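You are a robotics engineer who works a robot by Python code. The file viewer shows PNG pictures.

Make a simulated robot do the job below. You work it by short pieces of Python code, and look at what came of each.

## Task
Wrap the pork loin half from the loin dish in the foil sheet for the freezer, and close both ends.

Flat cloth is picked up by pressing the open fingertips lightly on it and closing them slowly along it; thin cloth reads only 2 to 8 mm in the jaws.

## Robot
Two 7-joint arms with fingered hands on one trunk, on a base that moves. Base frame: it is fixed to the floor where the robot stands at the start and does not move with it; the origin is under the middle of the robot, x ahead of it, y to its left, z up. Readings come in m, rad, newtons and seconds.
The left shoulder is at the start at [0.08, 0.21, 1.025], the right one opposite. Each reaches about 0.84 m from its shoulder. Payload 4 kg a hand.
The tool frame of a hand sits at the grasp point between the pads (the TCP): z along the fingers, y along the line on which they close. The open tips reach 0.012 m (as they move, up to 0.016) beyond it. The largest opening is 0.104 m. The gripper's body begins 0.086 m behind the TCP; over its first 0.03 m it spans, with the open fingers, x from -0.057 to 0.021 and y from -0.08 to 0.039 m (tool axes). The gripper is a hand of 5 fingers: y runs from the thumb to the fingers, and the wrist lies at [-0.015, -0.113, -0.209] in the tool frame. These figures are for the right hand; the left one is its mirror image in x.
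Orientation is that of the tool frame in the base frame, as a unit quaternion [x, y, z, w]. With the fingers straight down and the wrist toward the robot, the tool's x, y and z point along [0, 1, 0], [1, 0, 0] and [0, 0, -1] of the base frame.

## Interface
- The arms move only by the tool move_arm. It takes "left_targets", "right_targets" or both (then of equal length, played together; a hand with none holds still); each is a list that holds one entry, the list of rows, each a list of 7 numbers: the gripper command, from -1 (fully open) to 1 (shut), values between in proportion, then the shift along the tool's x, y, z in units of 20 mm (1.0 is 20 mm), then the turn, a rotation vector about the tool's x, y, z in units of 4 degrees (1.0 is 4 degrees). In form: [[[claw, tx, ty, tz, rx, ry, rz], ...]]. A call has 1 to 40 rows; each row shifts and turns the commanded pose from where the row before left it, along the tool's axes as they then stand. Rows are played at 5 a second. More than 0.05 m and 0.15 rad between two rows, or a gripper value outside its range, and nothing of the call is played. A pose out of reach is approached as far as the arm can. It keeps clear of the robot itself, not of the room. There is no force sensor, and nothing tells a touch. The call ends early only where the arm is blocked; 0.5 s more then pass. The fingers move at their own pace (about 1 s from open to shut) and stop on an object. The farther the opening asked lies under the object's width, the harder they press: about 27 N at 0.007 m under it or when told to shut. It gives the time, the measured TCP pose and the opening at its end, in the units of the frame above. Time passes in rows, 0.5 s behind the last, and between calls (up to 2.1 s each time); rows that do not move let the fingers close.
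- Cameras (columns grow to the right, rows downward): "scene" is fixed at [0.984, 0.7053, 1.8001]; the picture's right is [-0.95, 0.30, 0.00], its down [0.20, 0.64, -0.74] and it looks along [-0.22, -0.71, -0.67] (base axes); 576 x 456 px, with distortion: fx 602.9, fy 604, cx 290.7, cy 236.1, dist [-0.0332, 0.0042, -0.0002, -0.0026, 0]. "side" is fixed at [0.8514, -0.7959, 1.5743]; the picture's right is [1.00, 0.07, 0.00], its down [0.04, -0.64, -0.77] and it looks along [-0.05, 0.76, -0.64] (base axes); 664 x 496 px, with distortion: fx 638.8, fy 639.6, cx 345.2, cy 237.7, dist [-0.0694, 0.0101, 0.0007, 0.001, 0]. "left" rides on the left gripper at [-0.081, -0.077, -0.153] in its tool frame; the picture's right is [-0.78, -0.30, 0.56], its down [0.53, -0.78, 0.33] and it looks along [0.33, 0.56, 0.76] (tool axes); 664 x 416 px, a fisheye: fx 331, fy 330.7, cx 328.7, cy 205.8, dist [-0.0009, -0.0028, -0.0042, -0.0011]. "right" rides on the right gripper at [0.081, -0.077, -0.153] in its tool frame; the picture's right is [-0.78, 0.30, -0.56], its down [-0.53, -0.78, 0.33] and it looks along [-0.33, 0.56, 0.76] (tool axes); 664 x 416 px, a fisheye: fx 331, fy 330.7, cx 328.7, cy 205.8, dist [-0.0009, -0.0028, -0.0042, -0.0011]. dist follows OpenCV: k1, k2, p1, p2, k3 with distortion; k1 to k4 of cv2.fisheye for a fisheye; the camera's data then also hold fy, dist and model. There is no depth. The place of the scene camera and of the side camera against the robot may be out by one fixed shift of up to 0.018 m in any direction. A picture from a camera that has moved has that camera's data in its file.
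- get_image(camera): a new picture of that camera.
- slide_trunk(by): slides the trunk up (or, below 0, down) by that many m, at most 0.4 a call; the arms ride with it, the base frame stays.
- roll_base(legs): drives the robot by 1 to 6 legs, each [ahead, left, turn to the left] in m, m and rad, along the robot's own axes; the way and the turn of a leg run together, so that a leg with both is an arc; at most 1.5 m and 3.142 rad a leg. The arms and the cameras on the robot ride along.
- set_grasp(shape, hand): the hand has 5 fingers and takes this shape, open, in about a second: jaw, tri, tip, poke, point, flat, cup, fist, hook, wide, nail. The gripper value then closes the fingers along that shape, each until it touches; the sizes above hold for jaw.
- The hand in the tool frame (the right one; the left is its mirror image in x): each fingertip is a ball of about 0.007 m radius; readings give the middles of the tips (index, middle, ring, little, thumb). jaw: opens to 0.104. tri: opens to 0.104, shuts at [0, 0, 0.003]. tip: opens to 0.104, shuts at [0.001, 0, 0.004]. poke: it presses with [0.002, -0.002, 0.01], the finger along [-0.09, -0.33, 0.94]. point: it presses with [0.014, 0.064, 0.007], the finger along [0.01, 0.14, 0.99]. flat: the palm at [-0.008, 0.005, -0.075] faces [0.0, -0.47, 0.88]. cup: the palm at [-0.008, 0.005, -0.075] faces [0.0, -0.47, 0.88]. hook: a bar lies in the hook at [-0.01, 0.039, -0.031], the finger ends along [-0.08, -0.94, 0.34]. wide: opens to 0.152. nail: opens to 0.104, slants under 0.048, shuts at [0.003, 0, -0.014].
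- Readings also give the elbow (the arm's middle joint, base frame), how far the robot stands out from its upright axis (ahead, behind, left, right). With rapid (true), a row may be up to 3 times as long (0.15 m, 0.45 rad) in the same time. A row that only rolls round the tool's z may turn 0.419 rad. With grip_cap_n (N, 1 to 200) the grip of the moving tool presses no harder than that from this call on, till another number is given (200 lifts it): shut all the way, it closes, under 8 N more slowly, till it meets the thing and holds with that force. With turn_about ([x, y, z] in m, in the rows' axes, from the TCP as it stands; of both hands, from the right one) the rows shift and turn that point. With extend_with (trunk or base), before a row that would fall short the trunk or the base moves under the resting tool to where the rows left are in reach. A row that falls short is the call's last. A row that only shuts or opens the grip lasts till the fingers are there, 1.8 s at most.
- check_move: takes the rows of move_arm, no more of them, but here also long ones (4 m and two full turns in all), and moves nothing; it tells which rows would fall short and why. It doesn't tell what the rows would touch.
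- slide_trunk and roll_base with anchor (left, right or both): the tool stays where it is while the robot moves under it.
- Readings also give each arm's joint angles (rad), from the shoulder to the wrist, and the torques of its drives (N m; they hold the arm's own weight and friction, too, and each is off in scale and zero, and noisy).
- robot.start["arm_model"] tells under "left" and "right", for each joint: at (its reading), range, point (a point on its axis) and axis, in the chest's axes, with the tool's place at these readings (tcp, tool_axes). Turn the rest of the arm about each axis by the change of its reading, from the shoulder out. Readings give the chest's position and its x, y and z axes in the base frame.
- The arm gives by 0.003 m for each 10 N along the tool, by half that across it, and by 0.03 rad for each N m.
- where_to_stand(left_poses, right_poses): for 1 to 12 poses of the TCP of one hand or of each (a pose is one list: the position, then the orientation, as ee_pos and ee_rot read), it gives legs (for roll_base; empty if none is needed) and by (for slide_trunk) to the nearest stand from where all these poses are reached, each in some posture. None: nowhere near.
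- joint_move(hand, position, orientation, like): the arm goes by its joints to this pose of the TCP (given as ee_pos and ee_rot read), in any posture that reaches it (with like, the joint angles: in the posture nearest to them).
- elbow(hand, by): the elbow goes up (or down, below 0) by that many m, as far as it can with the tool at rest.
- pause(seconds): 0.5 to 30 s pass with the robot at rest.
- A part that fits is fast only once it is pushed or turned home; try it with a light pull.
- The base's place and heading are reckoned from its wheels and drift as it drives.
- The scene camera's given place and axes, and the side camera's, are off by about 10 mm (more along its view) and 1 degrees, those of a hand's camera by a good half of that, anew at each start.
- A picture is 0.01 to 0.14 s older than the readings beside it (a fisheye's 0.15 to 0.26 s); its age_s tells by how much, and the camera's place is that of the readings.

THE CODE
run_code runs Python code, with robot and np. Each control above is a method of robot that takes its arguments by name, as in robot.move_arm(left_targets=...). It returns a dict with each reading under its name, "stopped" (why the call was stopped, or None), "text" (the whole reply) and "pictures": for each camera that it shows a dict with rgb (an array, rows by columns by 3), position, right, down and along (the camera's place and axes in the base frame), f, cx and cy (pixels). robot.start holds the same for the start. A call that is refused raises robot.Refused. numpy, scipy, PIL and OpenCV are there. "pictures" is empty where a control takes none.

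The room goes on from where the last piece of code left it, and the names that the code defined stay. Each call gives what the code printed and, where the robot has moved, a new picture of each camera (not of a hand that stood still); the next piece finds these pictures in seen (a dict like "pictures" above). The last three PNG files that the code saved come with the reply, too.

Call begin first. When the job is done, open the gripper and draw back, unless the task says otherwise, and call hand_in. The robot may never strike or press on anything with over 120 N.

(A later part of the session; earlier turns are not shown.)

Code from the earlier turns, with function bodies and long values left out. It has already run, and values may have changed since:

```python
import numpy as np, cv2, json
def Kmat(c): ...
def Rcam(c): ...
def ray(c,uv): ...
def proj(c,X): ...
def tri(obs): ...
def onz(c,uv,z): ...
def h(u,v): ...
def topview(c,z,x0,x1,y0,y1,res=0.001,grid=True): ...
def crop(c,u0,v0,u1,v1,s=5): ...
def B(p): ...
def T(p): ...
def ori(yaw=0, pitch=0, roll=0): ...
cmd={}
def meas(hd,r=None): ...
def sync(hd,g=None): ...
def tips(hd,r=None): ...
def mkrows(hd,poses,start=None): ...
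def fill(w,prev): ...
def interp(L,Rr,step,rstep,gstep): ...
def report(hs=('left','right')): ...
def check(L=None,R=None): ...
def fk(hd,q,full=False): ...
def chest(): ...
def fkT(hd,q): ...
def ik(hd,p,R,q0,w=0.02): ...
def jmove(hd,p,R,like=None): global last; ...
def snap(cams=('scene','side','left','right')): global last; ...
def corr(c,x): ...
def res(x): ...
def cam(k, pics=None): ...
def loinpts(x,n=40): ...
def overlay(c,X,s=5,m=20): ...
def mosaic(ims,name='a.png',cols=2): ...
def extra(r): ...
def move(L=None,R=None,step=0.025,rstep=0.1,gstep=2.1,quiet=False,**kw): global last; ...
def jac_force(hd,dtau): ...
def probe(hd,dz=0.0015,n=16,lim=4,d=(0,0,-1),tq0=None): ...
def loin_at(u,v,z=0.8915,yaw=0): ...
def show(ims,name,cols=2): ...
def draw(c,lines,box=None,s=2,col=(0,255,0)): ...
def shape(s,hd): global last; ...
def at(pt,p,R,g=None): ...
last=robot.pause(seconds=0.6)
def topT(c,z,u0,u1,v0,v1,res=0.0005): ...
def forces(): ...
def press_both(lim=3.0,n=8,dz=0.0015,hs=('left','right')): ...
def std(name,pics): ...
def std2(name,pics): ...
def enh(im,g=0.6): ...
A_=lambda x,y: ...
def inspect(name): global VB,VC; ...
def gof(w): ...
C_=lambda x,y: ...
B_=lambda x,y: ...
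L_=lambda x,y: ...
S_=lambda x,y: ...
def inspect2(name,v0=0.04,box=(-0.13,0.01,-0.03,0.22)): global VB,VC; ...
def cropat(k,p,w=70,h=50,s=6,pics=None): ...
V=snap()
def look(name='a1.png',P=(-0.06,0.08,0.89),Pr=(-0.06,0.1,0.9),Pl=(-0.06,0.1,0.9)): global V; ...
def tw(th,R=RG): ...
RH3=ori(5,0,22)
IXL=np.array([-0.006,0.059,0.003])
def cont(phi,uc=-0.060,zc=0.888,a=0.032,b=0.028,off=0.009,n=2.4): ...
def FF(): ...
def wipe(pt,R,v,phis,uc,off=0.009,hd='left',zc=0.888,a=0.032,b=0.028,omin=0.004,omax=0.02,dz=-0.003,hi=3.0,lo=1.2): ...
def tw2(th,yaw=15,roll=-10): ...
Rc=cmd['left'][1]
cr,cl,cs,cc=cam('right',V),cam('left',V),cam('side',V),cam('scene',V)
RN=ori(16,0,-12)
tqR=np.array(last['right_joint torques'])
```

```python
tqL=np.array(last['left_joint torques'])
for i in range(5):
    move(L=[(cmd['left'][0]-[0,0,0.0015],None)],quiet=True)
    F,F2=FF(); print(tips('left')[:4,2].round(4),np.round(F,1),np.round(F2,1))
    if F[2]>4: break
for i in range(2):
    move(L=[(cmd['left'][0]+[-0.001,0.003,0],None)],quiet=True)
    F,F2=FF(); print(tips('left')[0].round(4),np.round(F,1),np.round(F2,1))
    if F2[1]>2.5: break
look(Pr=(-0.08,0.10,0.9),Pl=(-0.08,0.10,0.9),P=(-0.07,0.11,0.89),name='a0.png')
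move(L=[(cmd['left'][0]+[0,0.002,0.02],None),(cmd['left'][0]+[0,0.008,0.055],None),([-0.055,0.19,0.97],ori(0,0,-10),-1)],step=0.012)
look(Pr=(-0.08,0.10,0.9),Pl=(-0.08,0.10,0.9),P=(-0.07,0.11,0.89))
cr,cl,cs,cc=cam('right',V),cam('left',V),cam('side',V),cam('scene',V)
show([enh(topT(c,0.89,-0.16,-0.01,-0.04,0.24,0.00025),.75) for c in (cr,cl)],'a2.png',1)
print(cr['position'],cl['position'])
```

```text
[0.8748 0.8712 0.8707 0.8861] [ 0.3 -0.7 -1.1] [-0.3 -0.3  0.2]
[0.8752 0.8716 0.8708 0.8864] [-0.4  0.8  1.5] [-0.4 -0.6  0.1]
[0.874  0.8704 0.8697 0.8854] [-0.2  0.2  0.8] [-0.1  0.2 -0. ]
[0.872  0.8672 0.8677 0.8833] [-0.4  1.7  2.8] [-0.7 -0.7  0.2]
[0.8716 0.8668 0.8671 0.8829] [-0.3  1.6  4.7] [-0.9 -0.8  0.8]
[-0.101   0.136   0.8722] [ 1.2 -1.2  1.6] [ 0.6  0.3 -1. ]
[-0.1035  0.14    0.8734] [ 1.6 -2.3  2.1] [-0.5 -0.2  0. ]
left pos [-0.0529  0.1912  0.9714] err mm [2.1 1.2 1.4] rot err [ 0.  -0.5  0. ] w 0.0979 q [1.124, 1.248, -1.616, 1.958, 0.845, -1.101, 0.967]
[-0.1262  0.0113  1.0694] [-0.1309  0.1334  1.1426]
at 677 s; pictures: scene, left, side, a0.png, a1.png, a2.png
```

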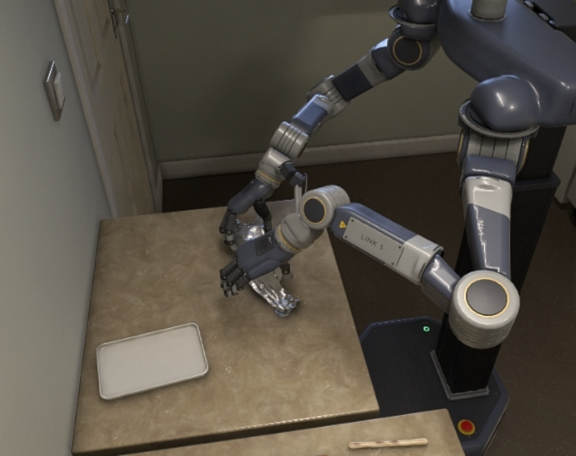

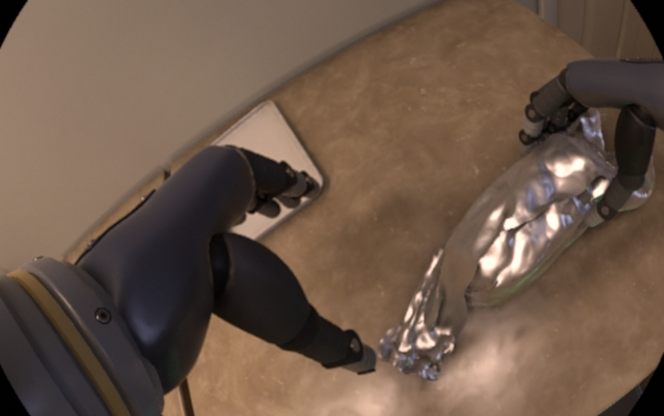

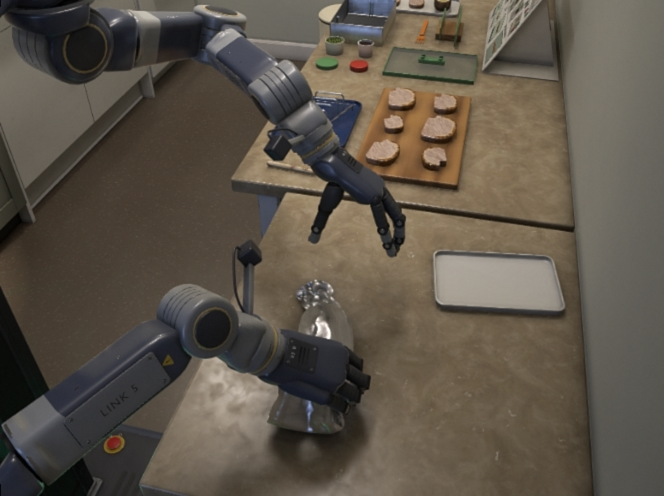

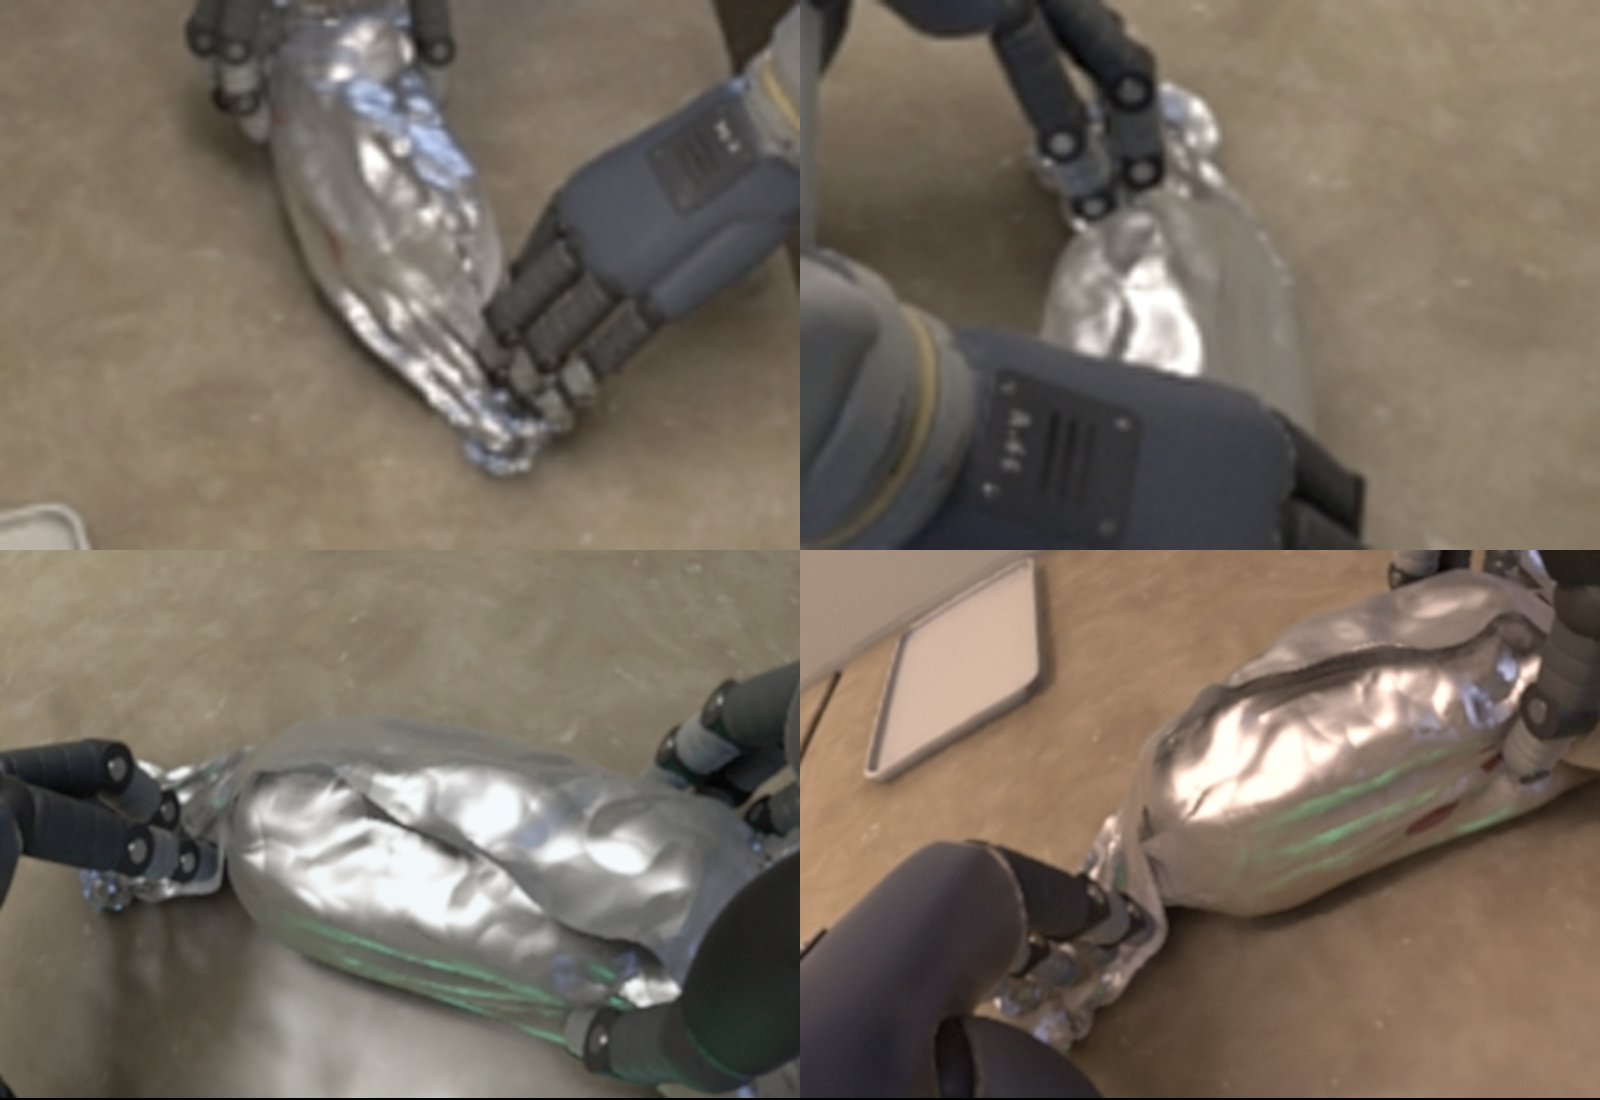

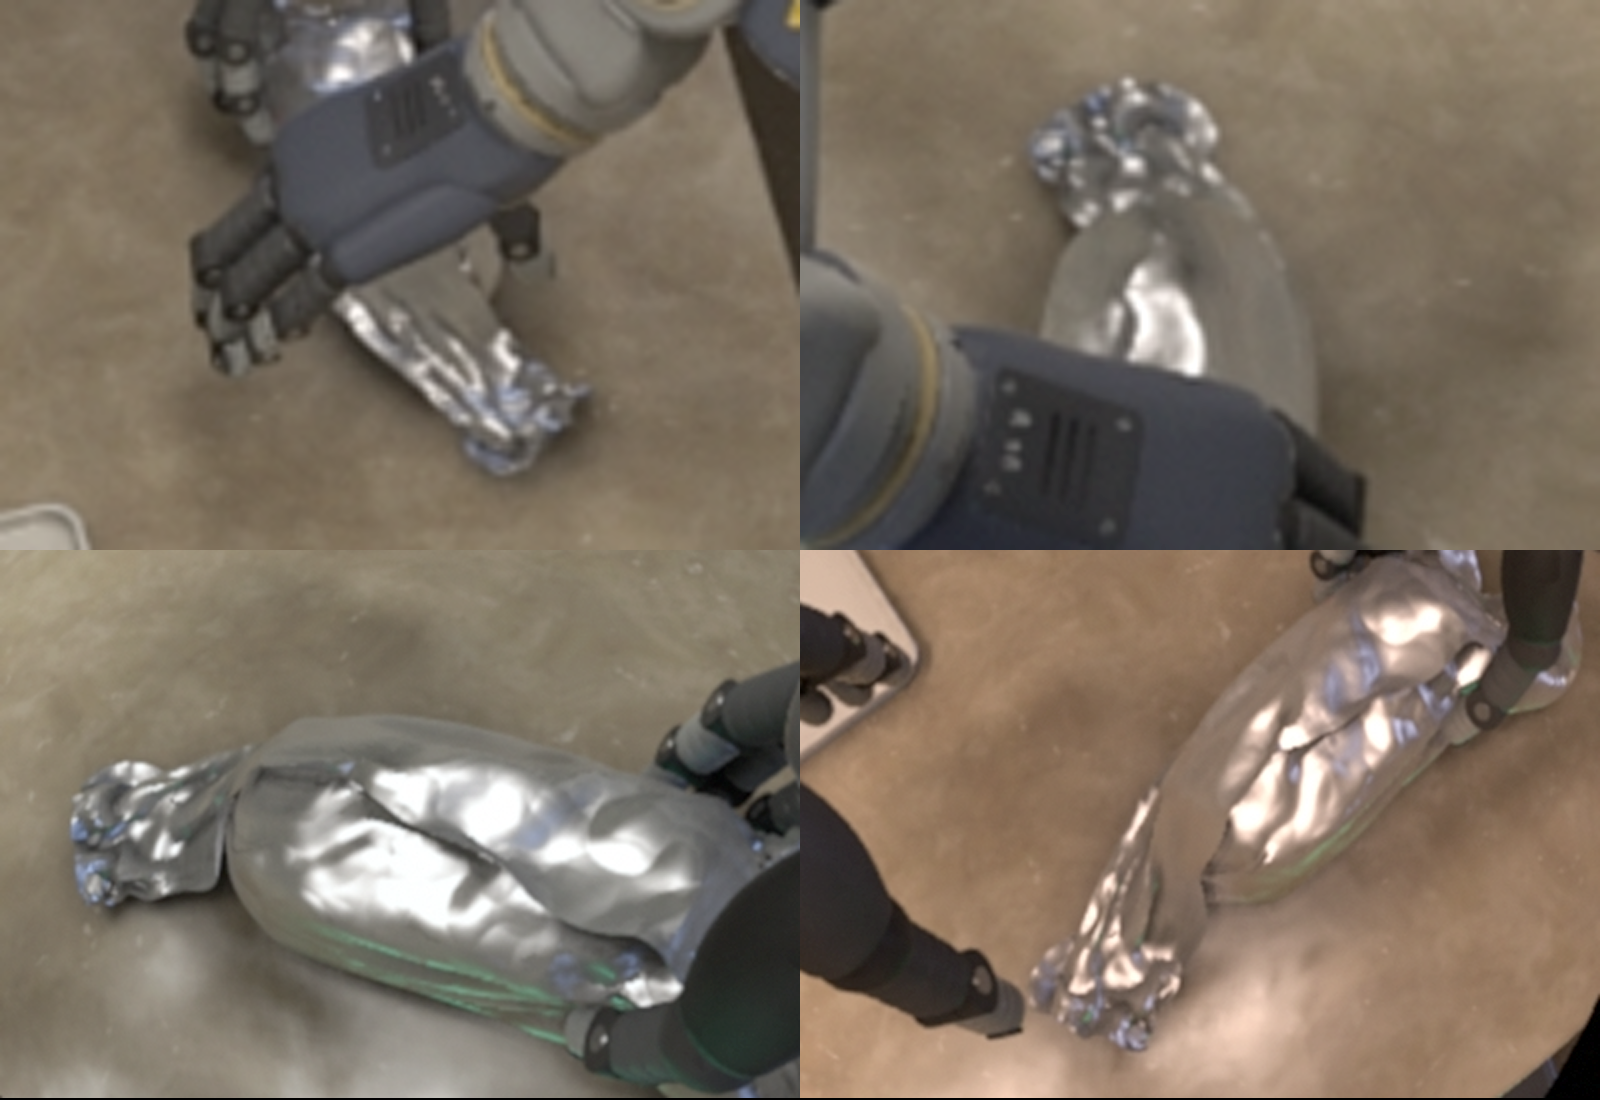

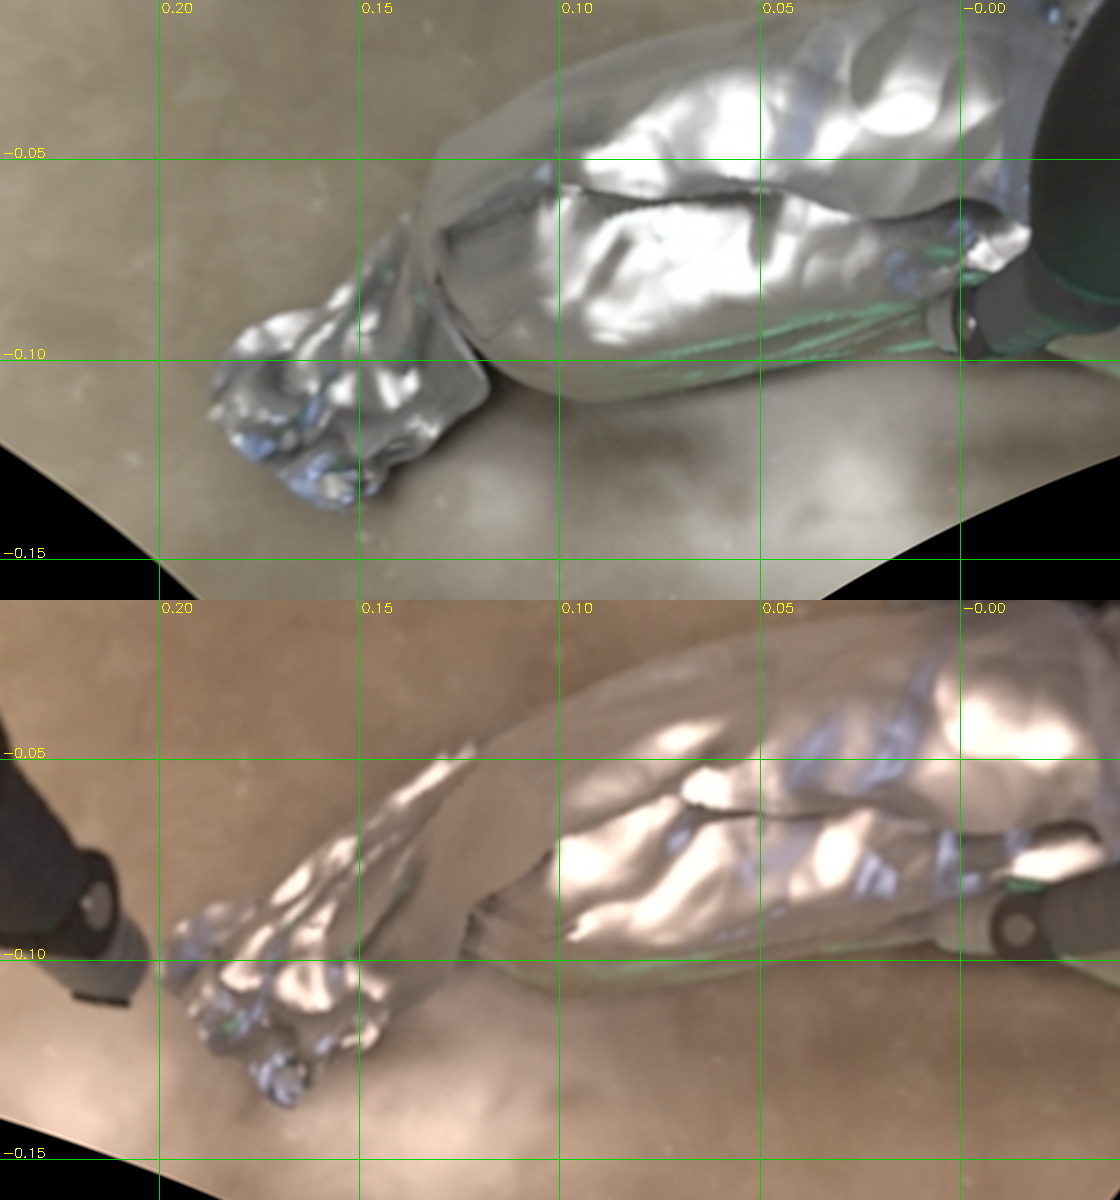

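```python
RN2=ori(22,0,-8)
def dab(p,R,pt=IXL,z0=0.915,z1=0.880,lim=4.5,hd='left',n=10,dz=0.002,zup=None):
    global tqL,tqR
    K='L' if hd=='left' else 'R'
    move(**{K:[at(pt,[p[0],p[1],z0],R,-1)]},step=0.015,quiet=True)
    move(**{K:[at(pt,[p[0],p[1],z1+0.004],R,-1)]},step=0.006,quiet=True)
    move(**{K:[at(pt,[p[0],p[1],z1],R,-1)]},step=0.006,quiet=True)
    tqL=np.array(last['left_joint torques']); tqR=np.array(last['right_joint torques'])
    for i in range(n):
        move(**{K:[(cmd[hd][0]-[0,0,dz],None)]},quiet=True)
        F=FF()[0 if hd=='left' else 1]
        if F[2]>lim: break
    print(p,tips(hd)[:4,2].round(4),np.round(F,1))
    move(**{K:[at(pt,[p[0],p[1],zup or z0],R,-1)]},step=0.012,quiet=True)
move(L=[at(IXL,[-0.085,0.152,0.95],RN2,-1)],step=0.02,quiet=True)
dab((-0.087,0.154),RN2,n=7)
dab((-0.104,0.158),RN2,n=7)
dab((-0.120,0.150),RN2,n=7)
move(L=[(cmd['left'][0]+[0,0.008,0.03],None),([-0.055,0.19,0.97],ori(0,0,-10),-1)],step=0.015)
look(Pr=(-0.08,0.10,0.9),Pl=(-0.08,0.10,0.9),P=(-0.07,0.11,0.89))
```

```text
(-0.087, 0.154) [0.8684 0.868  0.8692 0.8859] [1.9 0.6 5.5]
(-0.104, 0.158) [0.8719 0.8686 0.8698 0.8865] [-1.6  0.2  8.1]
(-0.12, 0.15) [0.8729 0.8696 0.8708 0.8875] [-0.2  1.6  5.8]
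left pos [-0.0532  0.1904  0.9711] err mm [1.8 0.4 1.1] rot err [-0.2 -0.4  0. ] w 0.1013 q [1.126, 1.255, -1.627, 1.963, 0.843, -1.091, 0.983]
at 712 s; pictures: scene, left, side, a1.png
```

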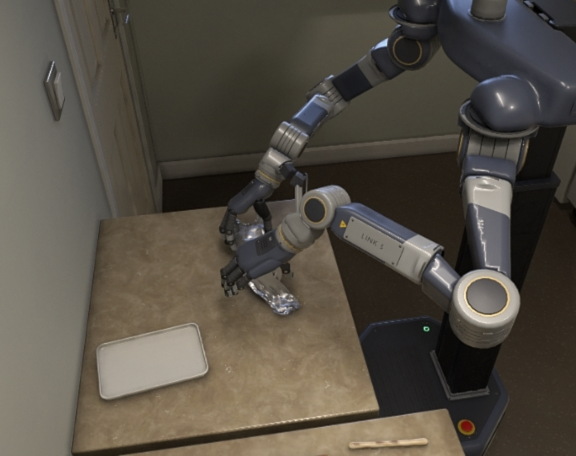

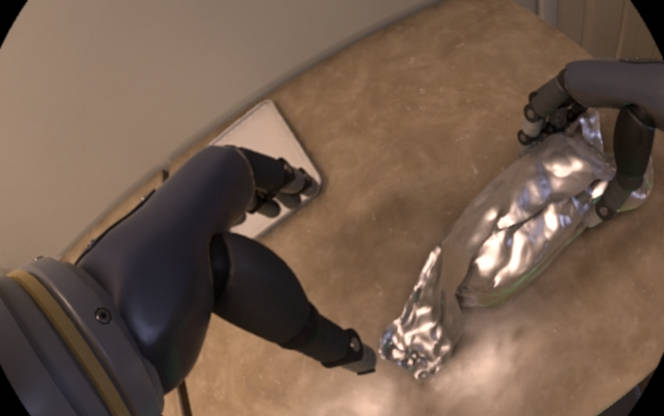

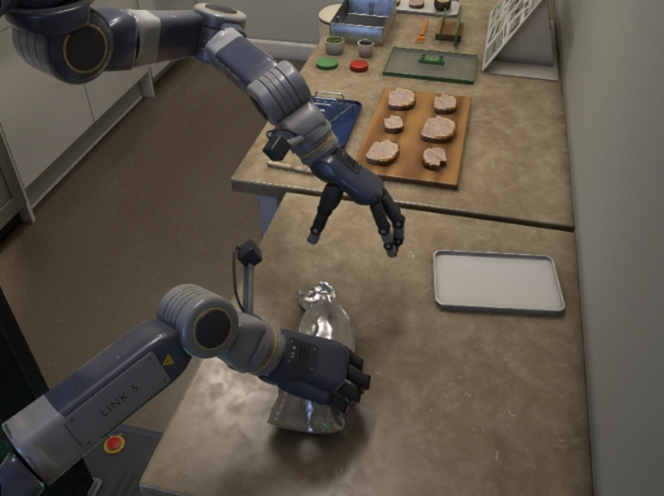

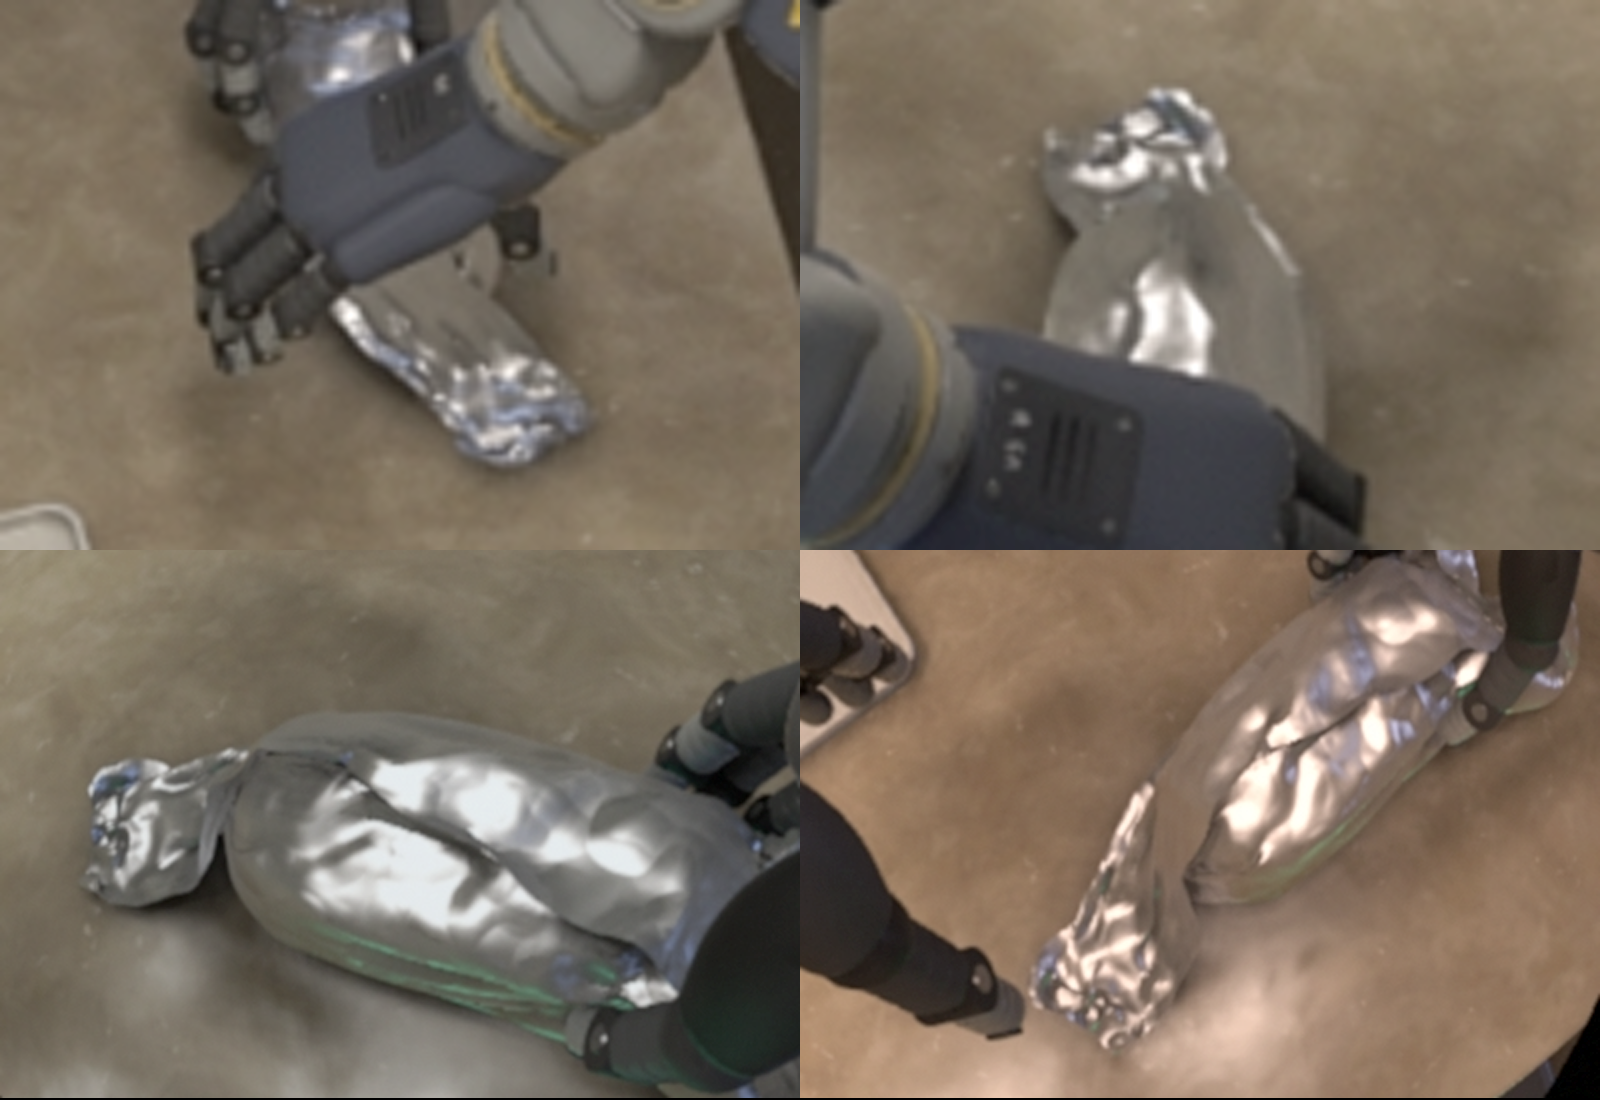

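```python
move(R=[(None,None,-0.9)],gstep=0.25,quiet=True)
move(R=[([-0.052,0.004,0.96],RH3,-0.9),([-0.02,-0.09,0.975],ori(5,0,10),-0.9)],L=[([-0.055,0.19,0.97],None,None),([-0.03,0.12,0.985],ori(0,0,-5),0.8)],step=0.015)
look(Pr=(-0.05,-0.01,0.9),Pl=(-0.05,0.0,0.9),P=(-0.06,0.04,0.89))
cr,cl,cs,cc=cam('right',V),cam('left',V),cam('side',V),cam('scene',V)
show([enh(topT(c,0.91,-0.14,0.02,-0.11,0.2,0.00027),.75) for c in (cr,cl)],'a2.png',1)
print(cr['position'],cl['position'])
```

```text
left pos [-0.0275  0.1187  0.9879] err mm [ 2.5 -1.3  2.9] rot err [-0.3 -0.4  0.3] w 0.0123 q [0.768, 1.333, -1.557, 1.868, 0.792, -1.285, 1.176]
right pos [-0.0226 -0.0893  0.9749] err mm [-2.6  0.7 -0.1] rot err [ 0.2 -0.1 -0.2] w 0.0954 q [0.723, 1.086, -1.401, 1.812, 0.705, -1.302, 0.969]
[-0.0986 -0.0461  1.1434] [-0.1068  0.0455  1.1525]
at 717 s; pictures: scene, right, left, side, a1.png, a2.png
```

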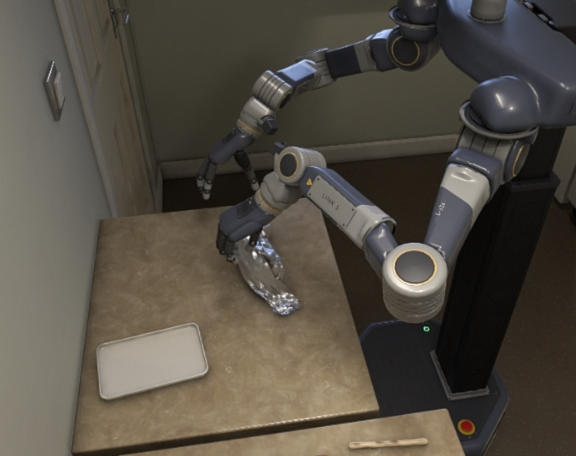

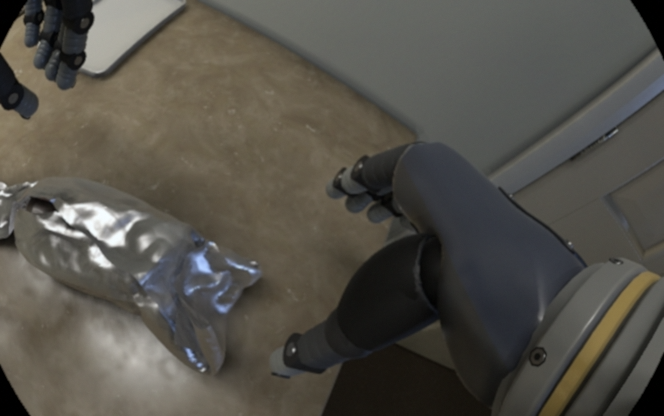

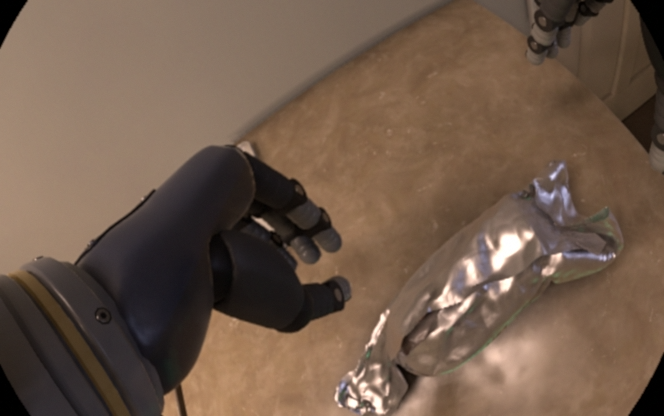

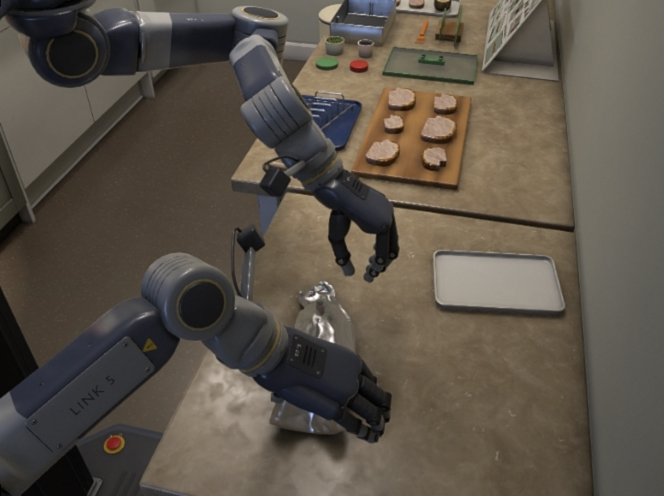

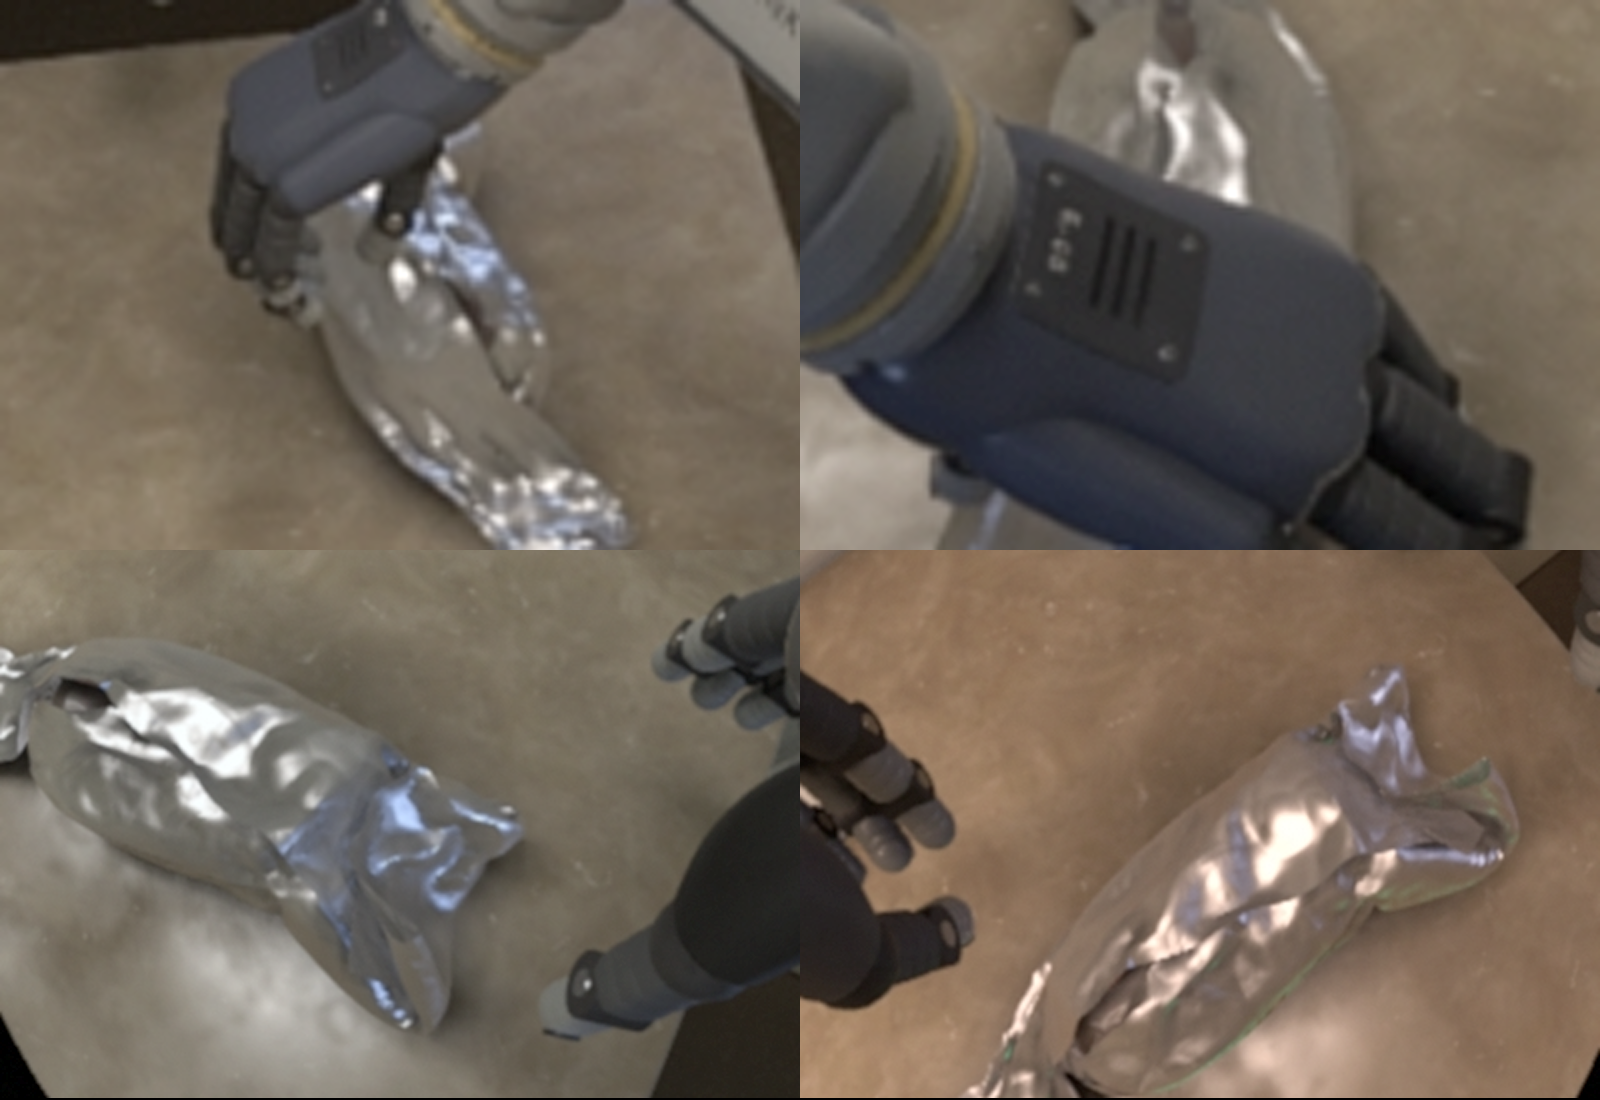

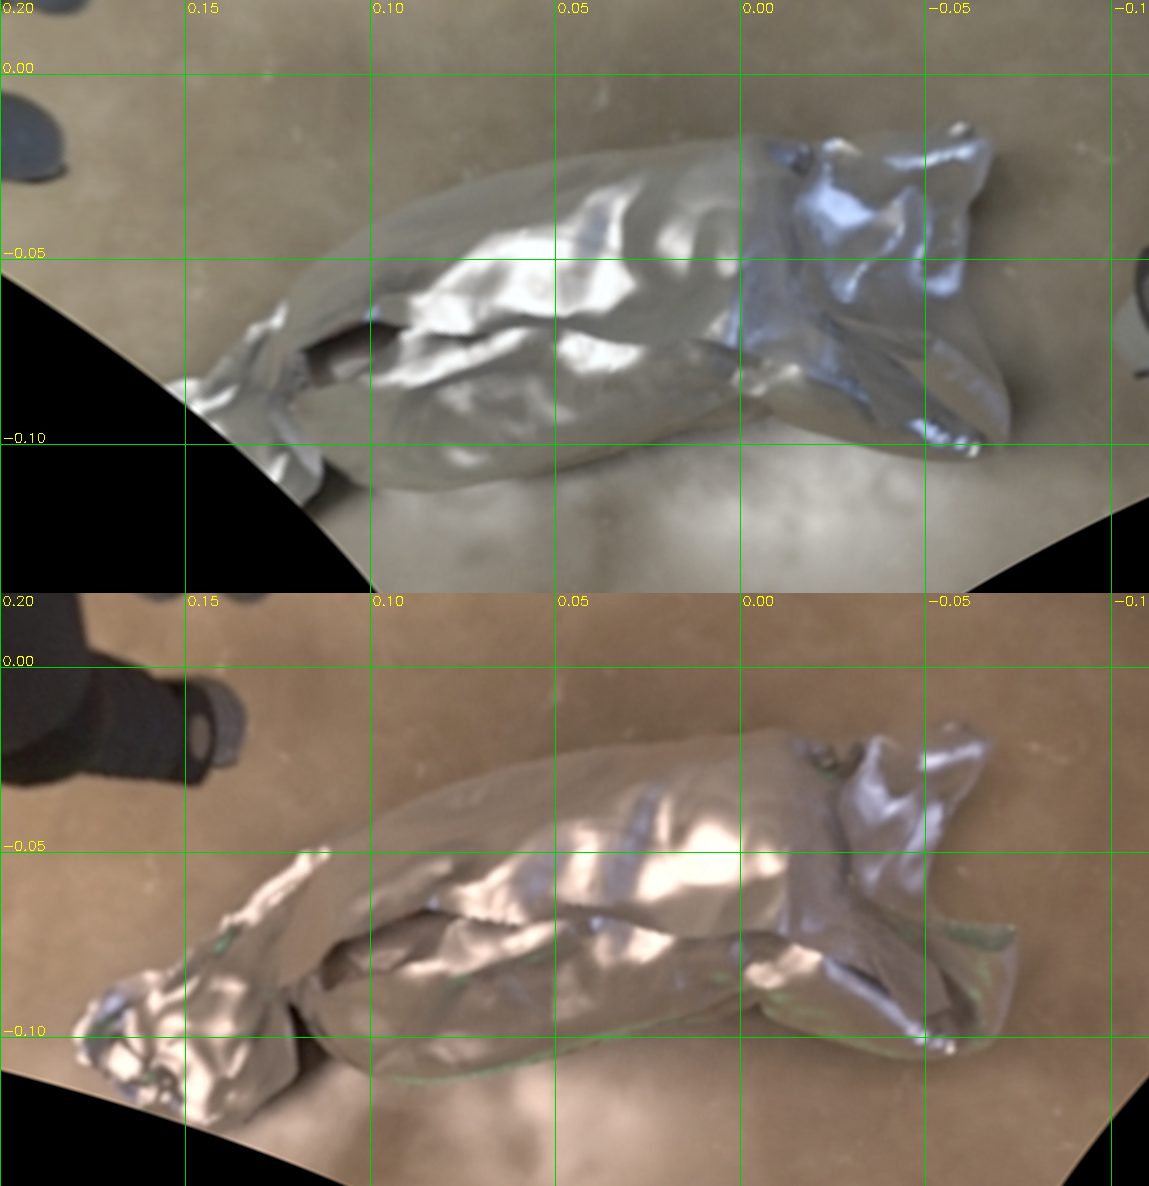

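```python
move(L=[([-0.06,0.30,1.0],ori(-30,0,-5),0.8)],R=[([0.0,-0.05,0.985],ori(0,0,0),0.8)],step=0.02,quiet=True)
move(R=[([0.025,0.03,0.97],ori(0,-8,0),0.8),([0.03,0.03,0.915],ori(0,-8,0),0.8)],step=0.015,quiet=True)
robot.pause(seconds=0.5)
VB=snap(('right',))
move(R=[([0.04,-0.11,0.915],ori(0,-8,0),0.8)],step=0.015,quiet=True)
robot.pause(seconds=0.5)
VC=snap()
show([enh(topT(cam('right',VB),0.92,-0.13,-0.02,0.02,0.19,0.00015),.7),enh(topT(cam('right',VC),0.90,-0.12,0.0,-0.11,0.06,0.00015),.7)],'a2.png',1)
print(cam('right',VB)['position'],cam('right',VC)['position'])
P=(-0.06,0.04,0.89)
show([enh(cropat('scene',P,70,55,6,VC),.8),enh(cropat('side',P,70,85,4,VC),.8)],'a1.png',2)
```

```text
[-0.0206  0.1077  1.0826] [-0.0113 -0.0344  1.08  ]
at 725 s; pictures: scene, right, left, side, a2.png, a1.png
```

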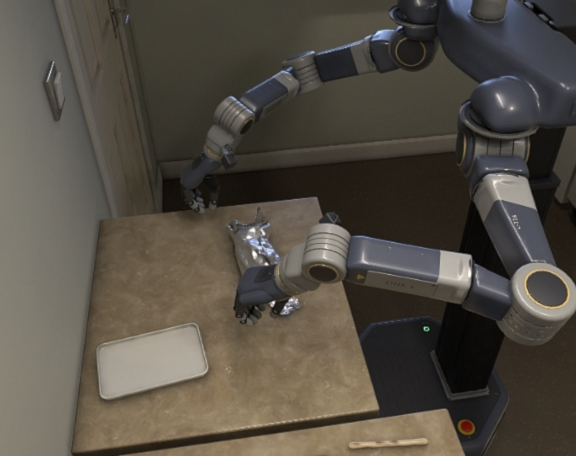

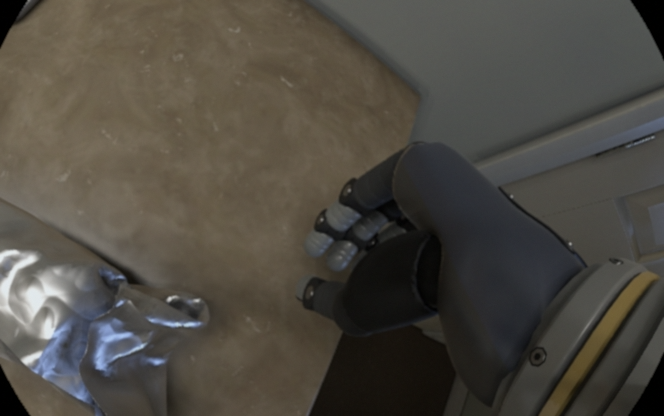

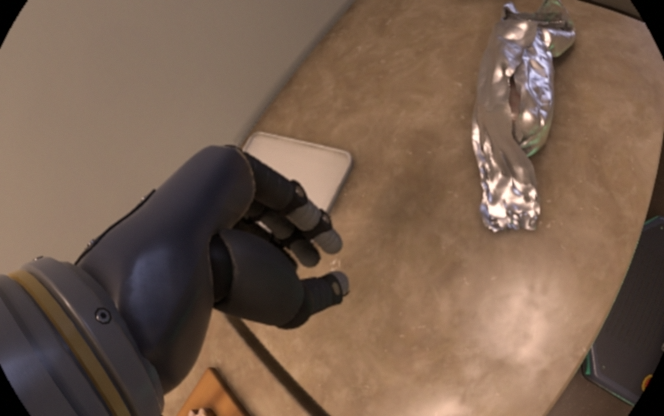

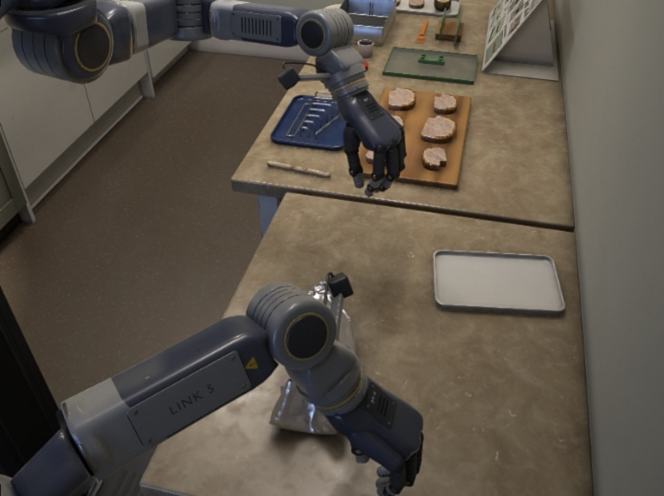

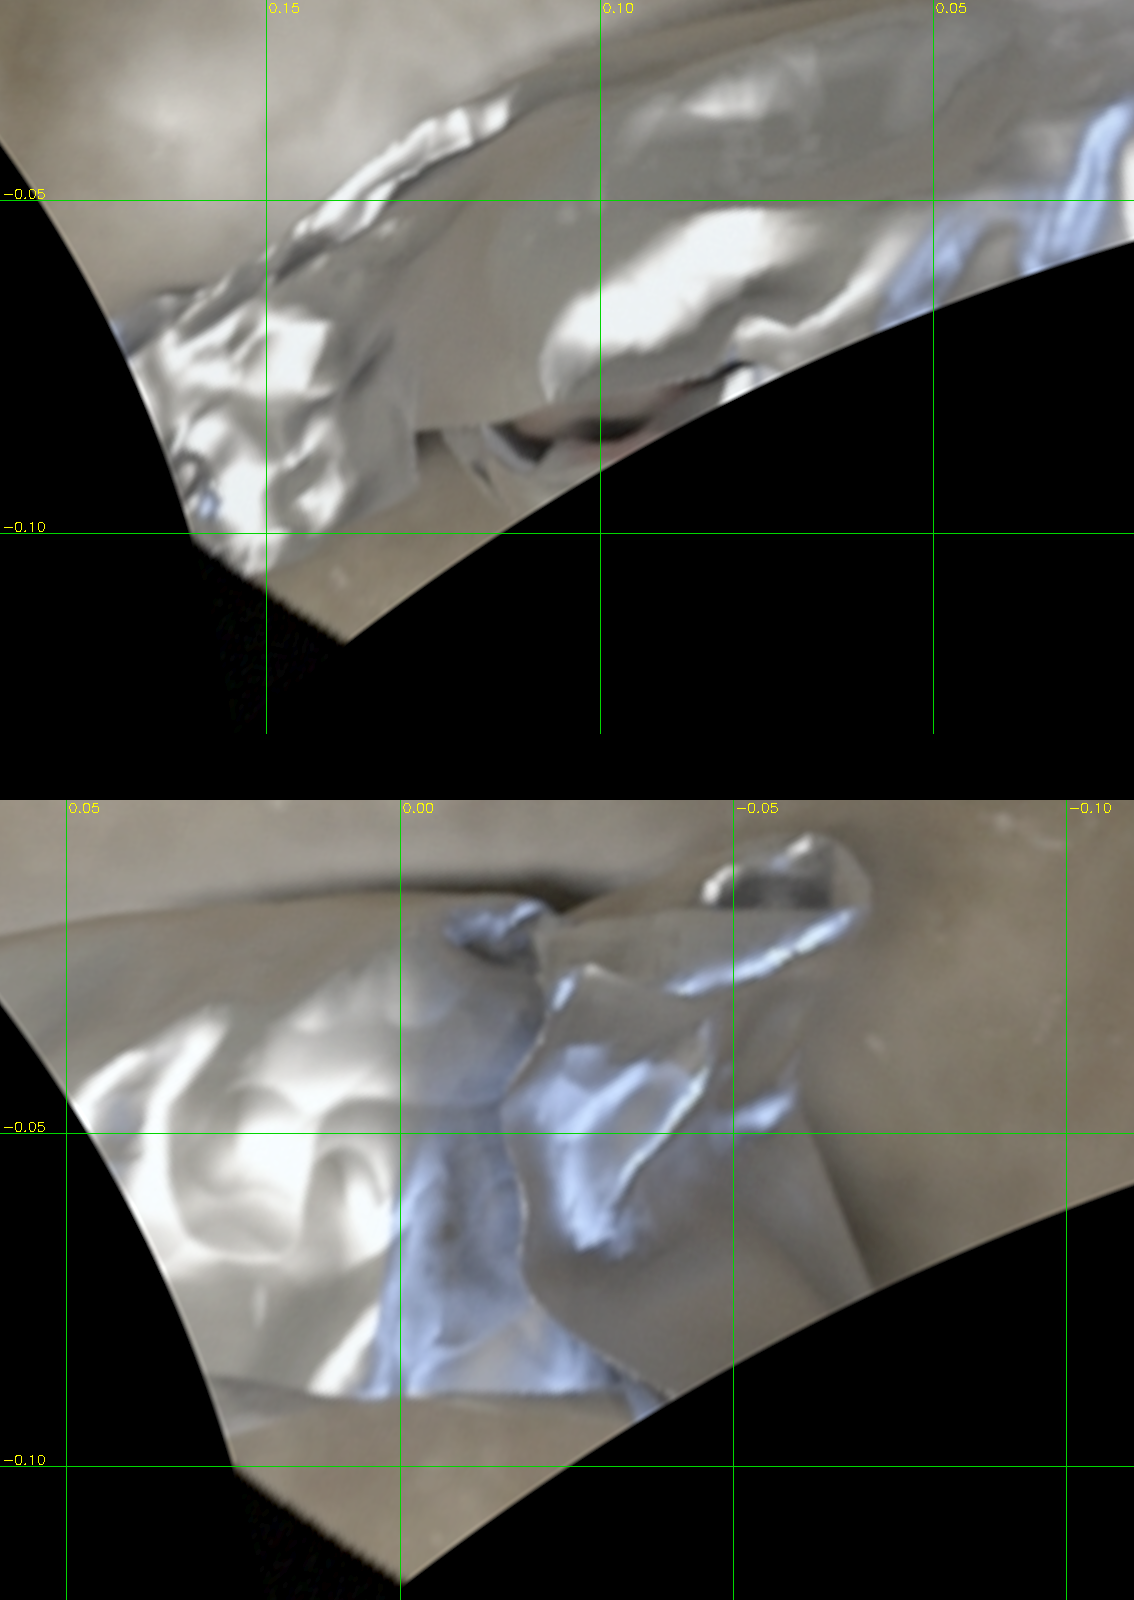

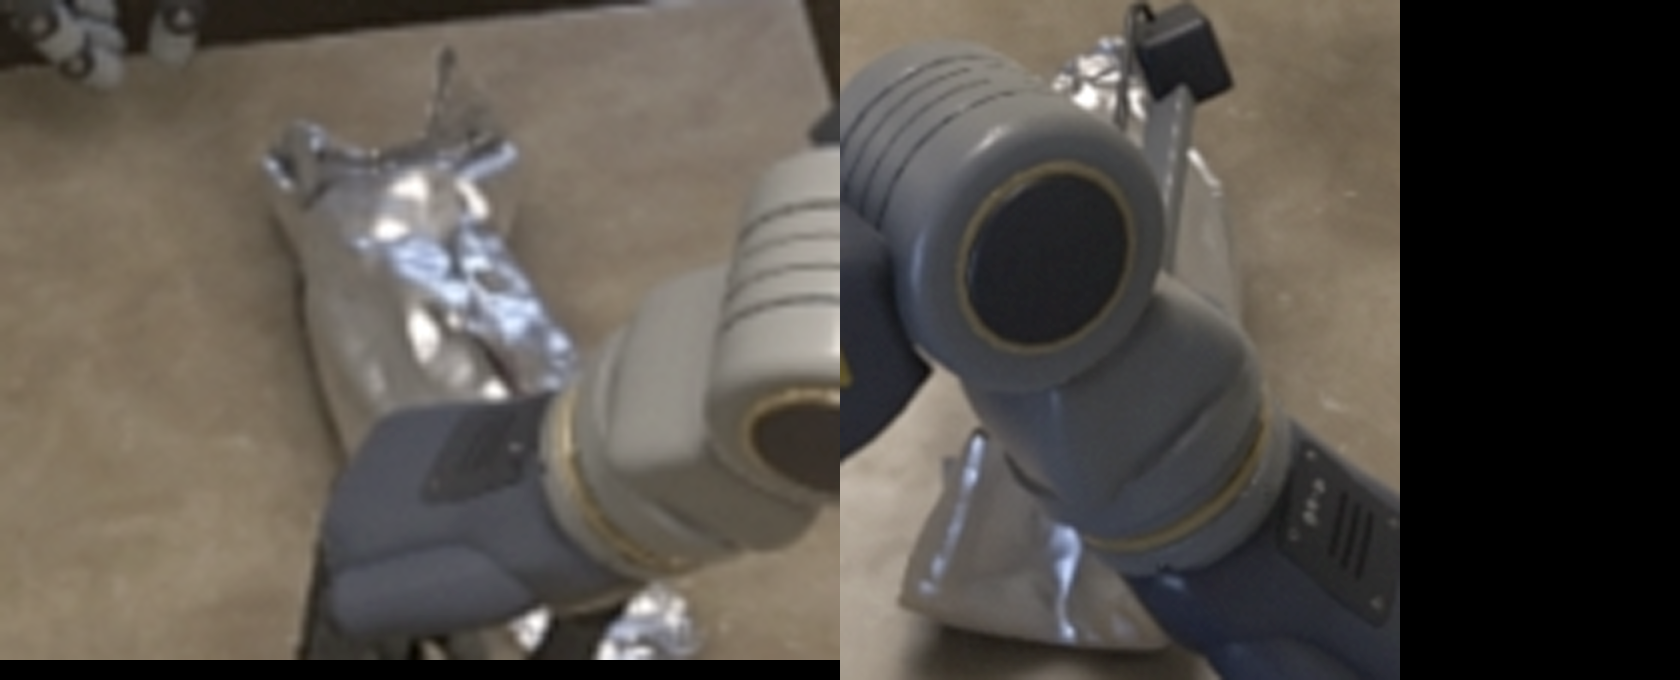

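```python
move(R=[([0.0,-0.14,0.96],ori(0,0,10),0.8),([-0.04,-0.15,0.93],ori(0,0,20),0.8)],step=0.015,quiet=True)
robot.pause(seconds=0.5)
VB=snap(('right',))
move(R=[([-0.05,-0.16,0.96],ori(0,0,10),0.8),([-0.15,-0.11,0.93],ori(0,12,5),0.8)],step=0.015,quiet=True)
robot.pause(seconds=0.5)
VC=snap()
print(cam('right',VB)['position'],cam('right',VC)['position'])
P=(-0.06,-0.03,0.89)
show([enh(cropat('scene',P,50,40,8,VC),.8),enh(cropat('side',P,50,40,8,VC),.8),enh(cropat('right',P,133,107,3,VB),.7),enh(cropat('right',P,133,107,3,VC),.7)],'a1.png',2)
show([enh(topT(cam('right',v),0.90,-0.13,0.01,-0.11,0.06,0.00022),.7) for v in (VB,VC)],'a2.png',2)
```

```text
[-0.1125 -0.1312  1.1041] [-0.2556 -0.0454  1.0738]
at 732 s; pictures: scene, right, side, a1.png, a2.png
```

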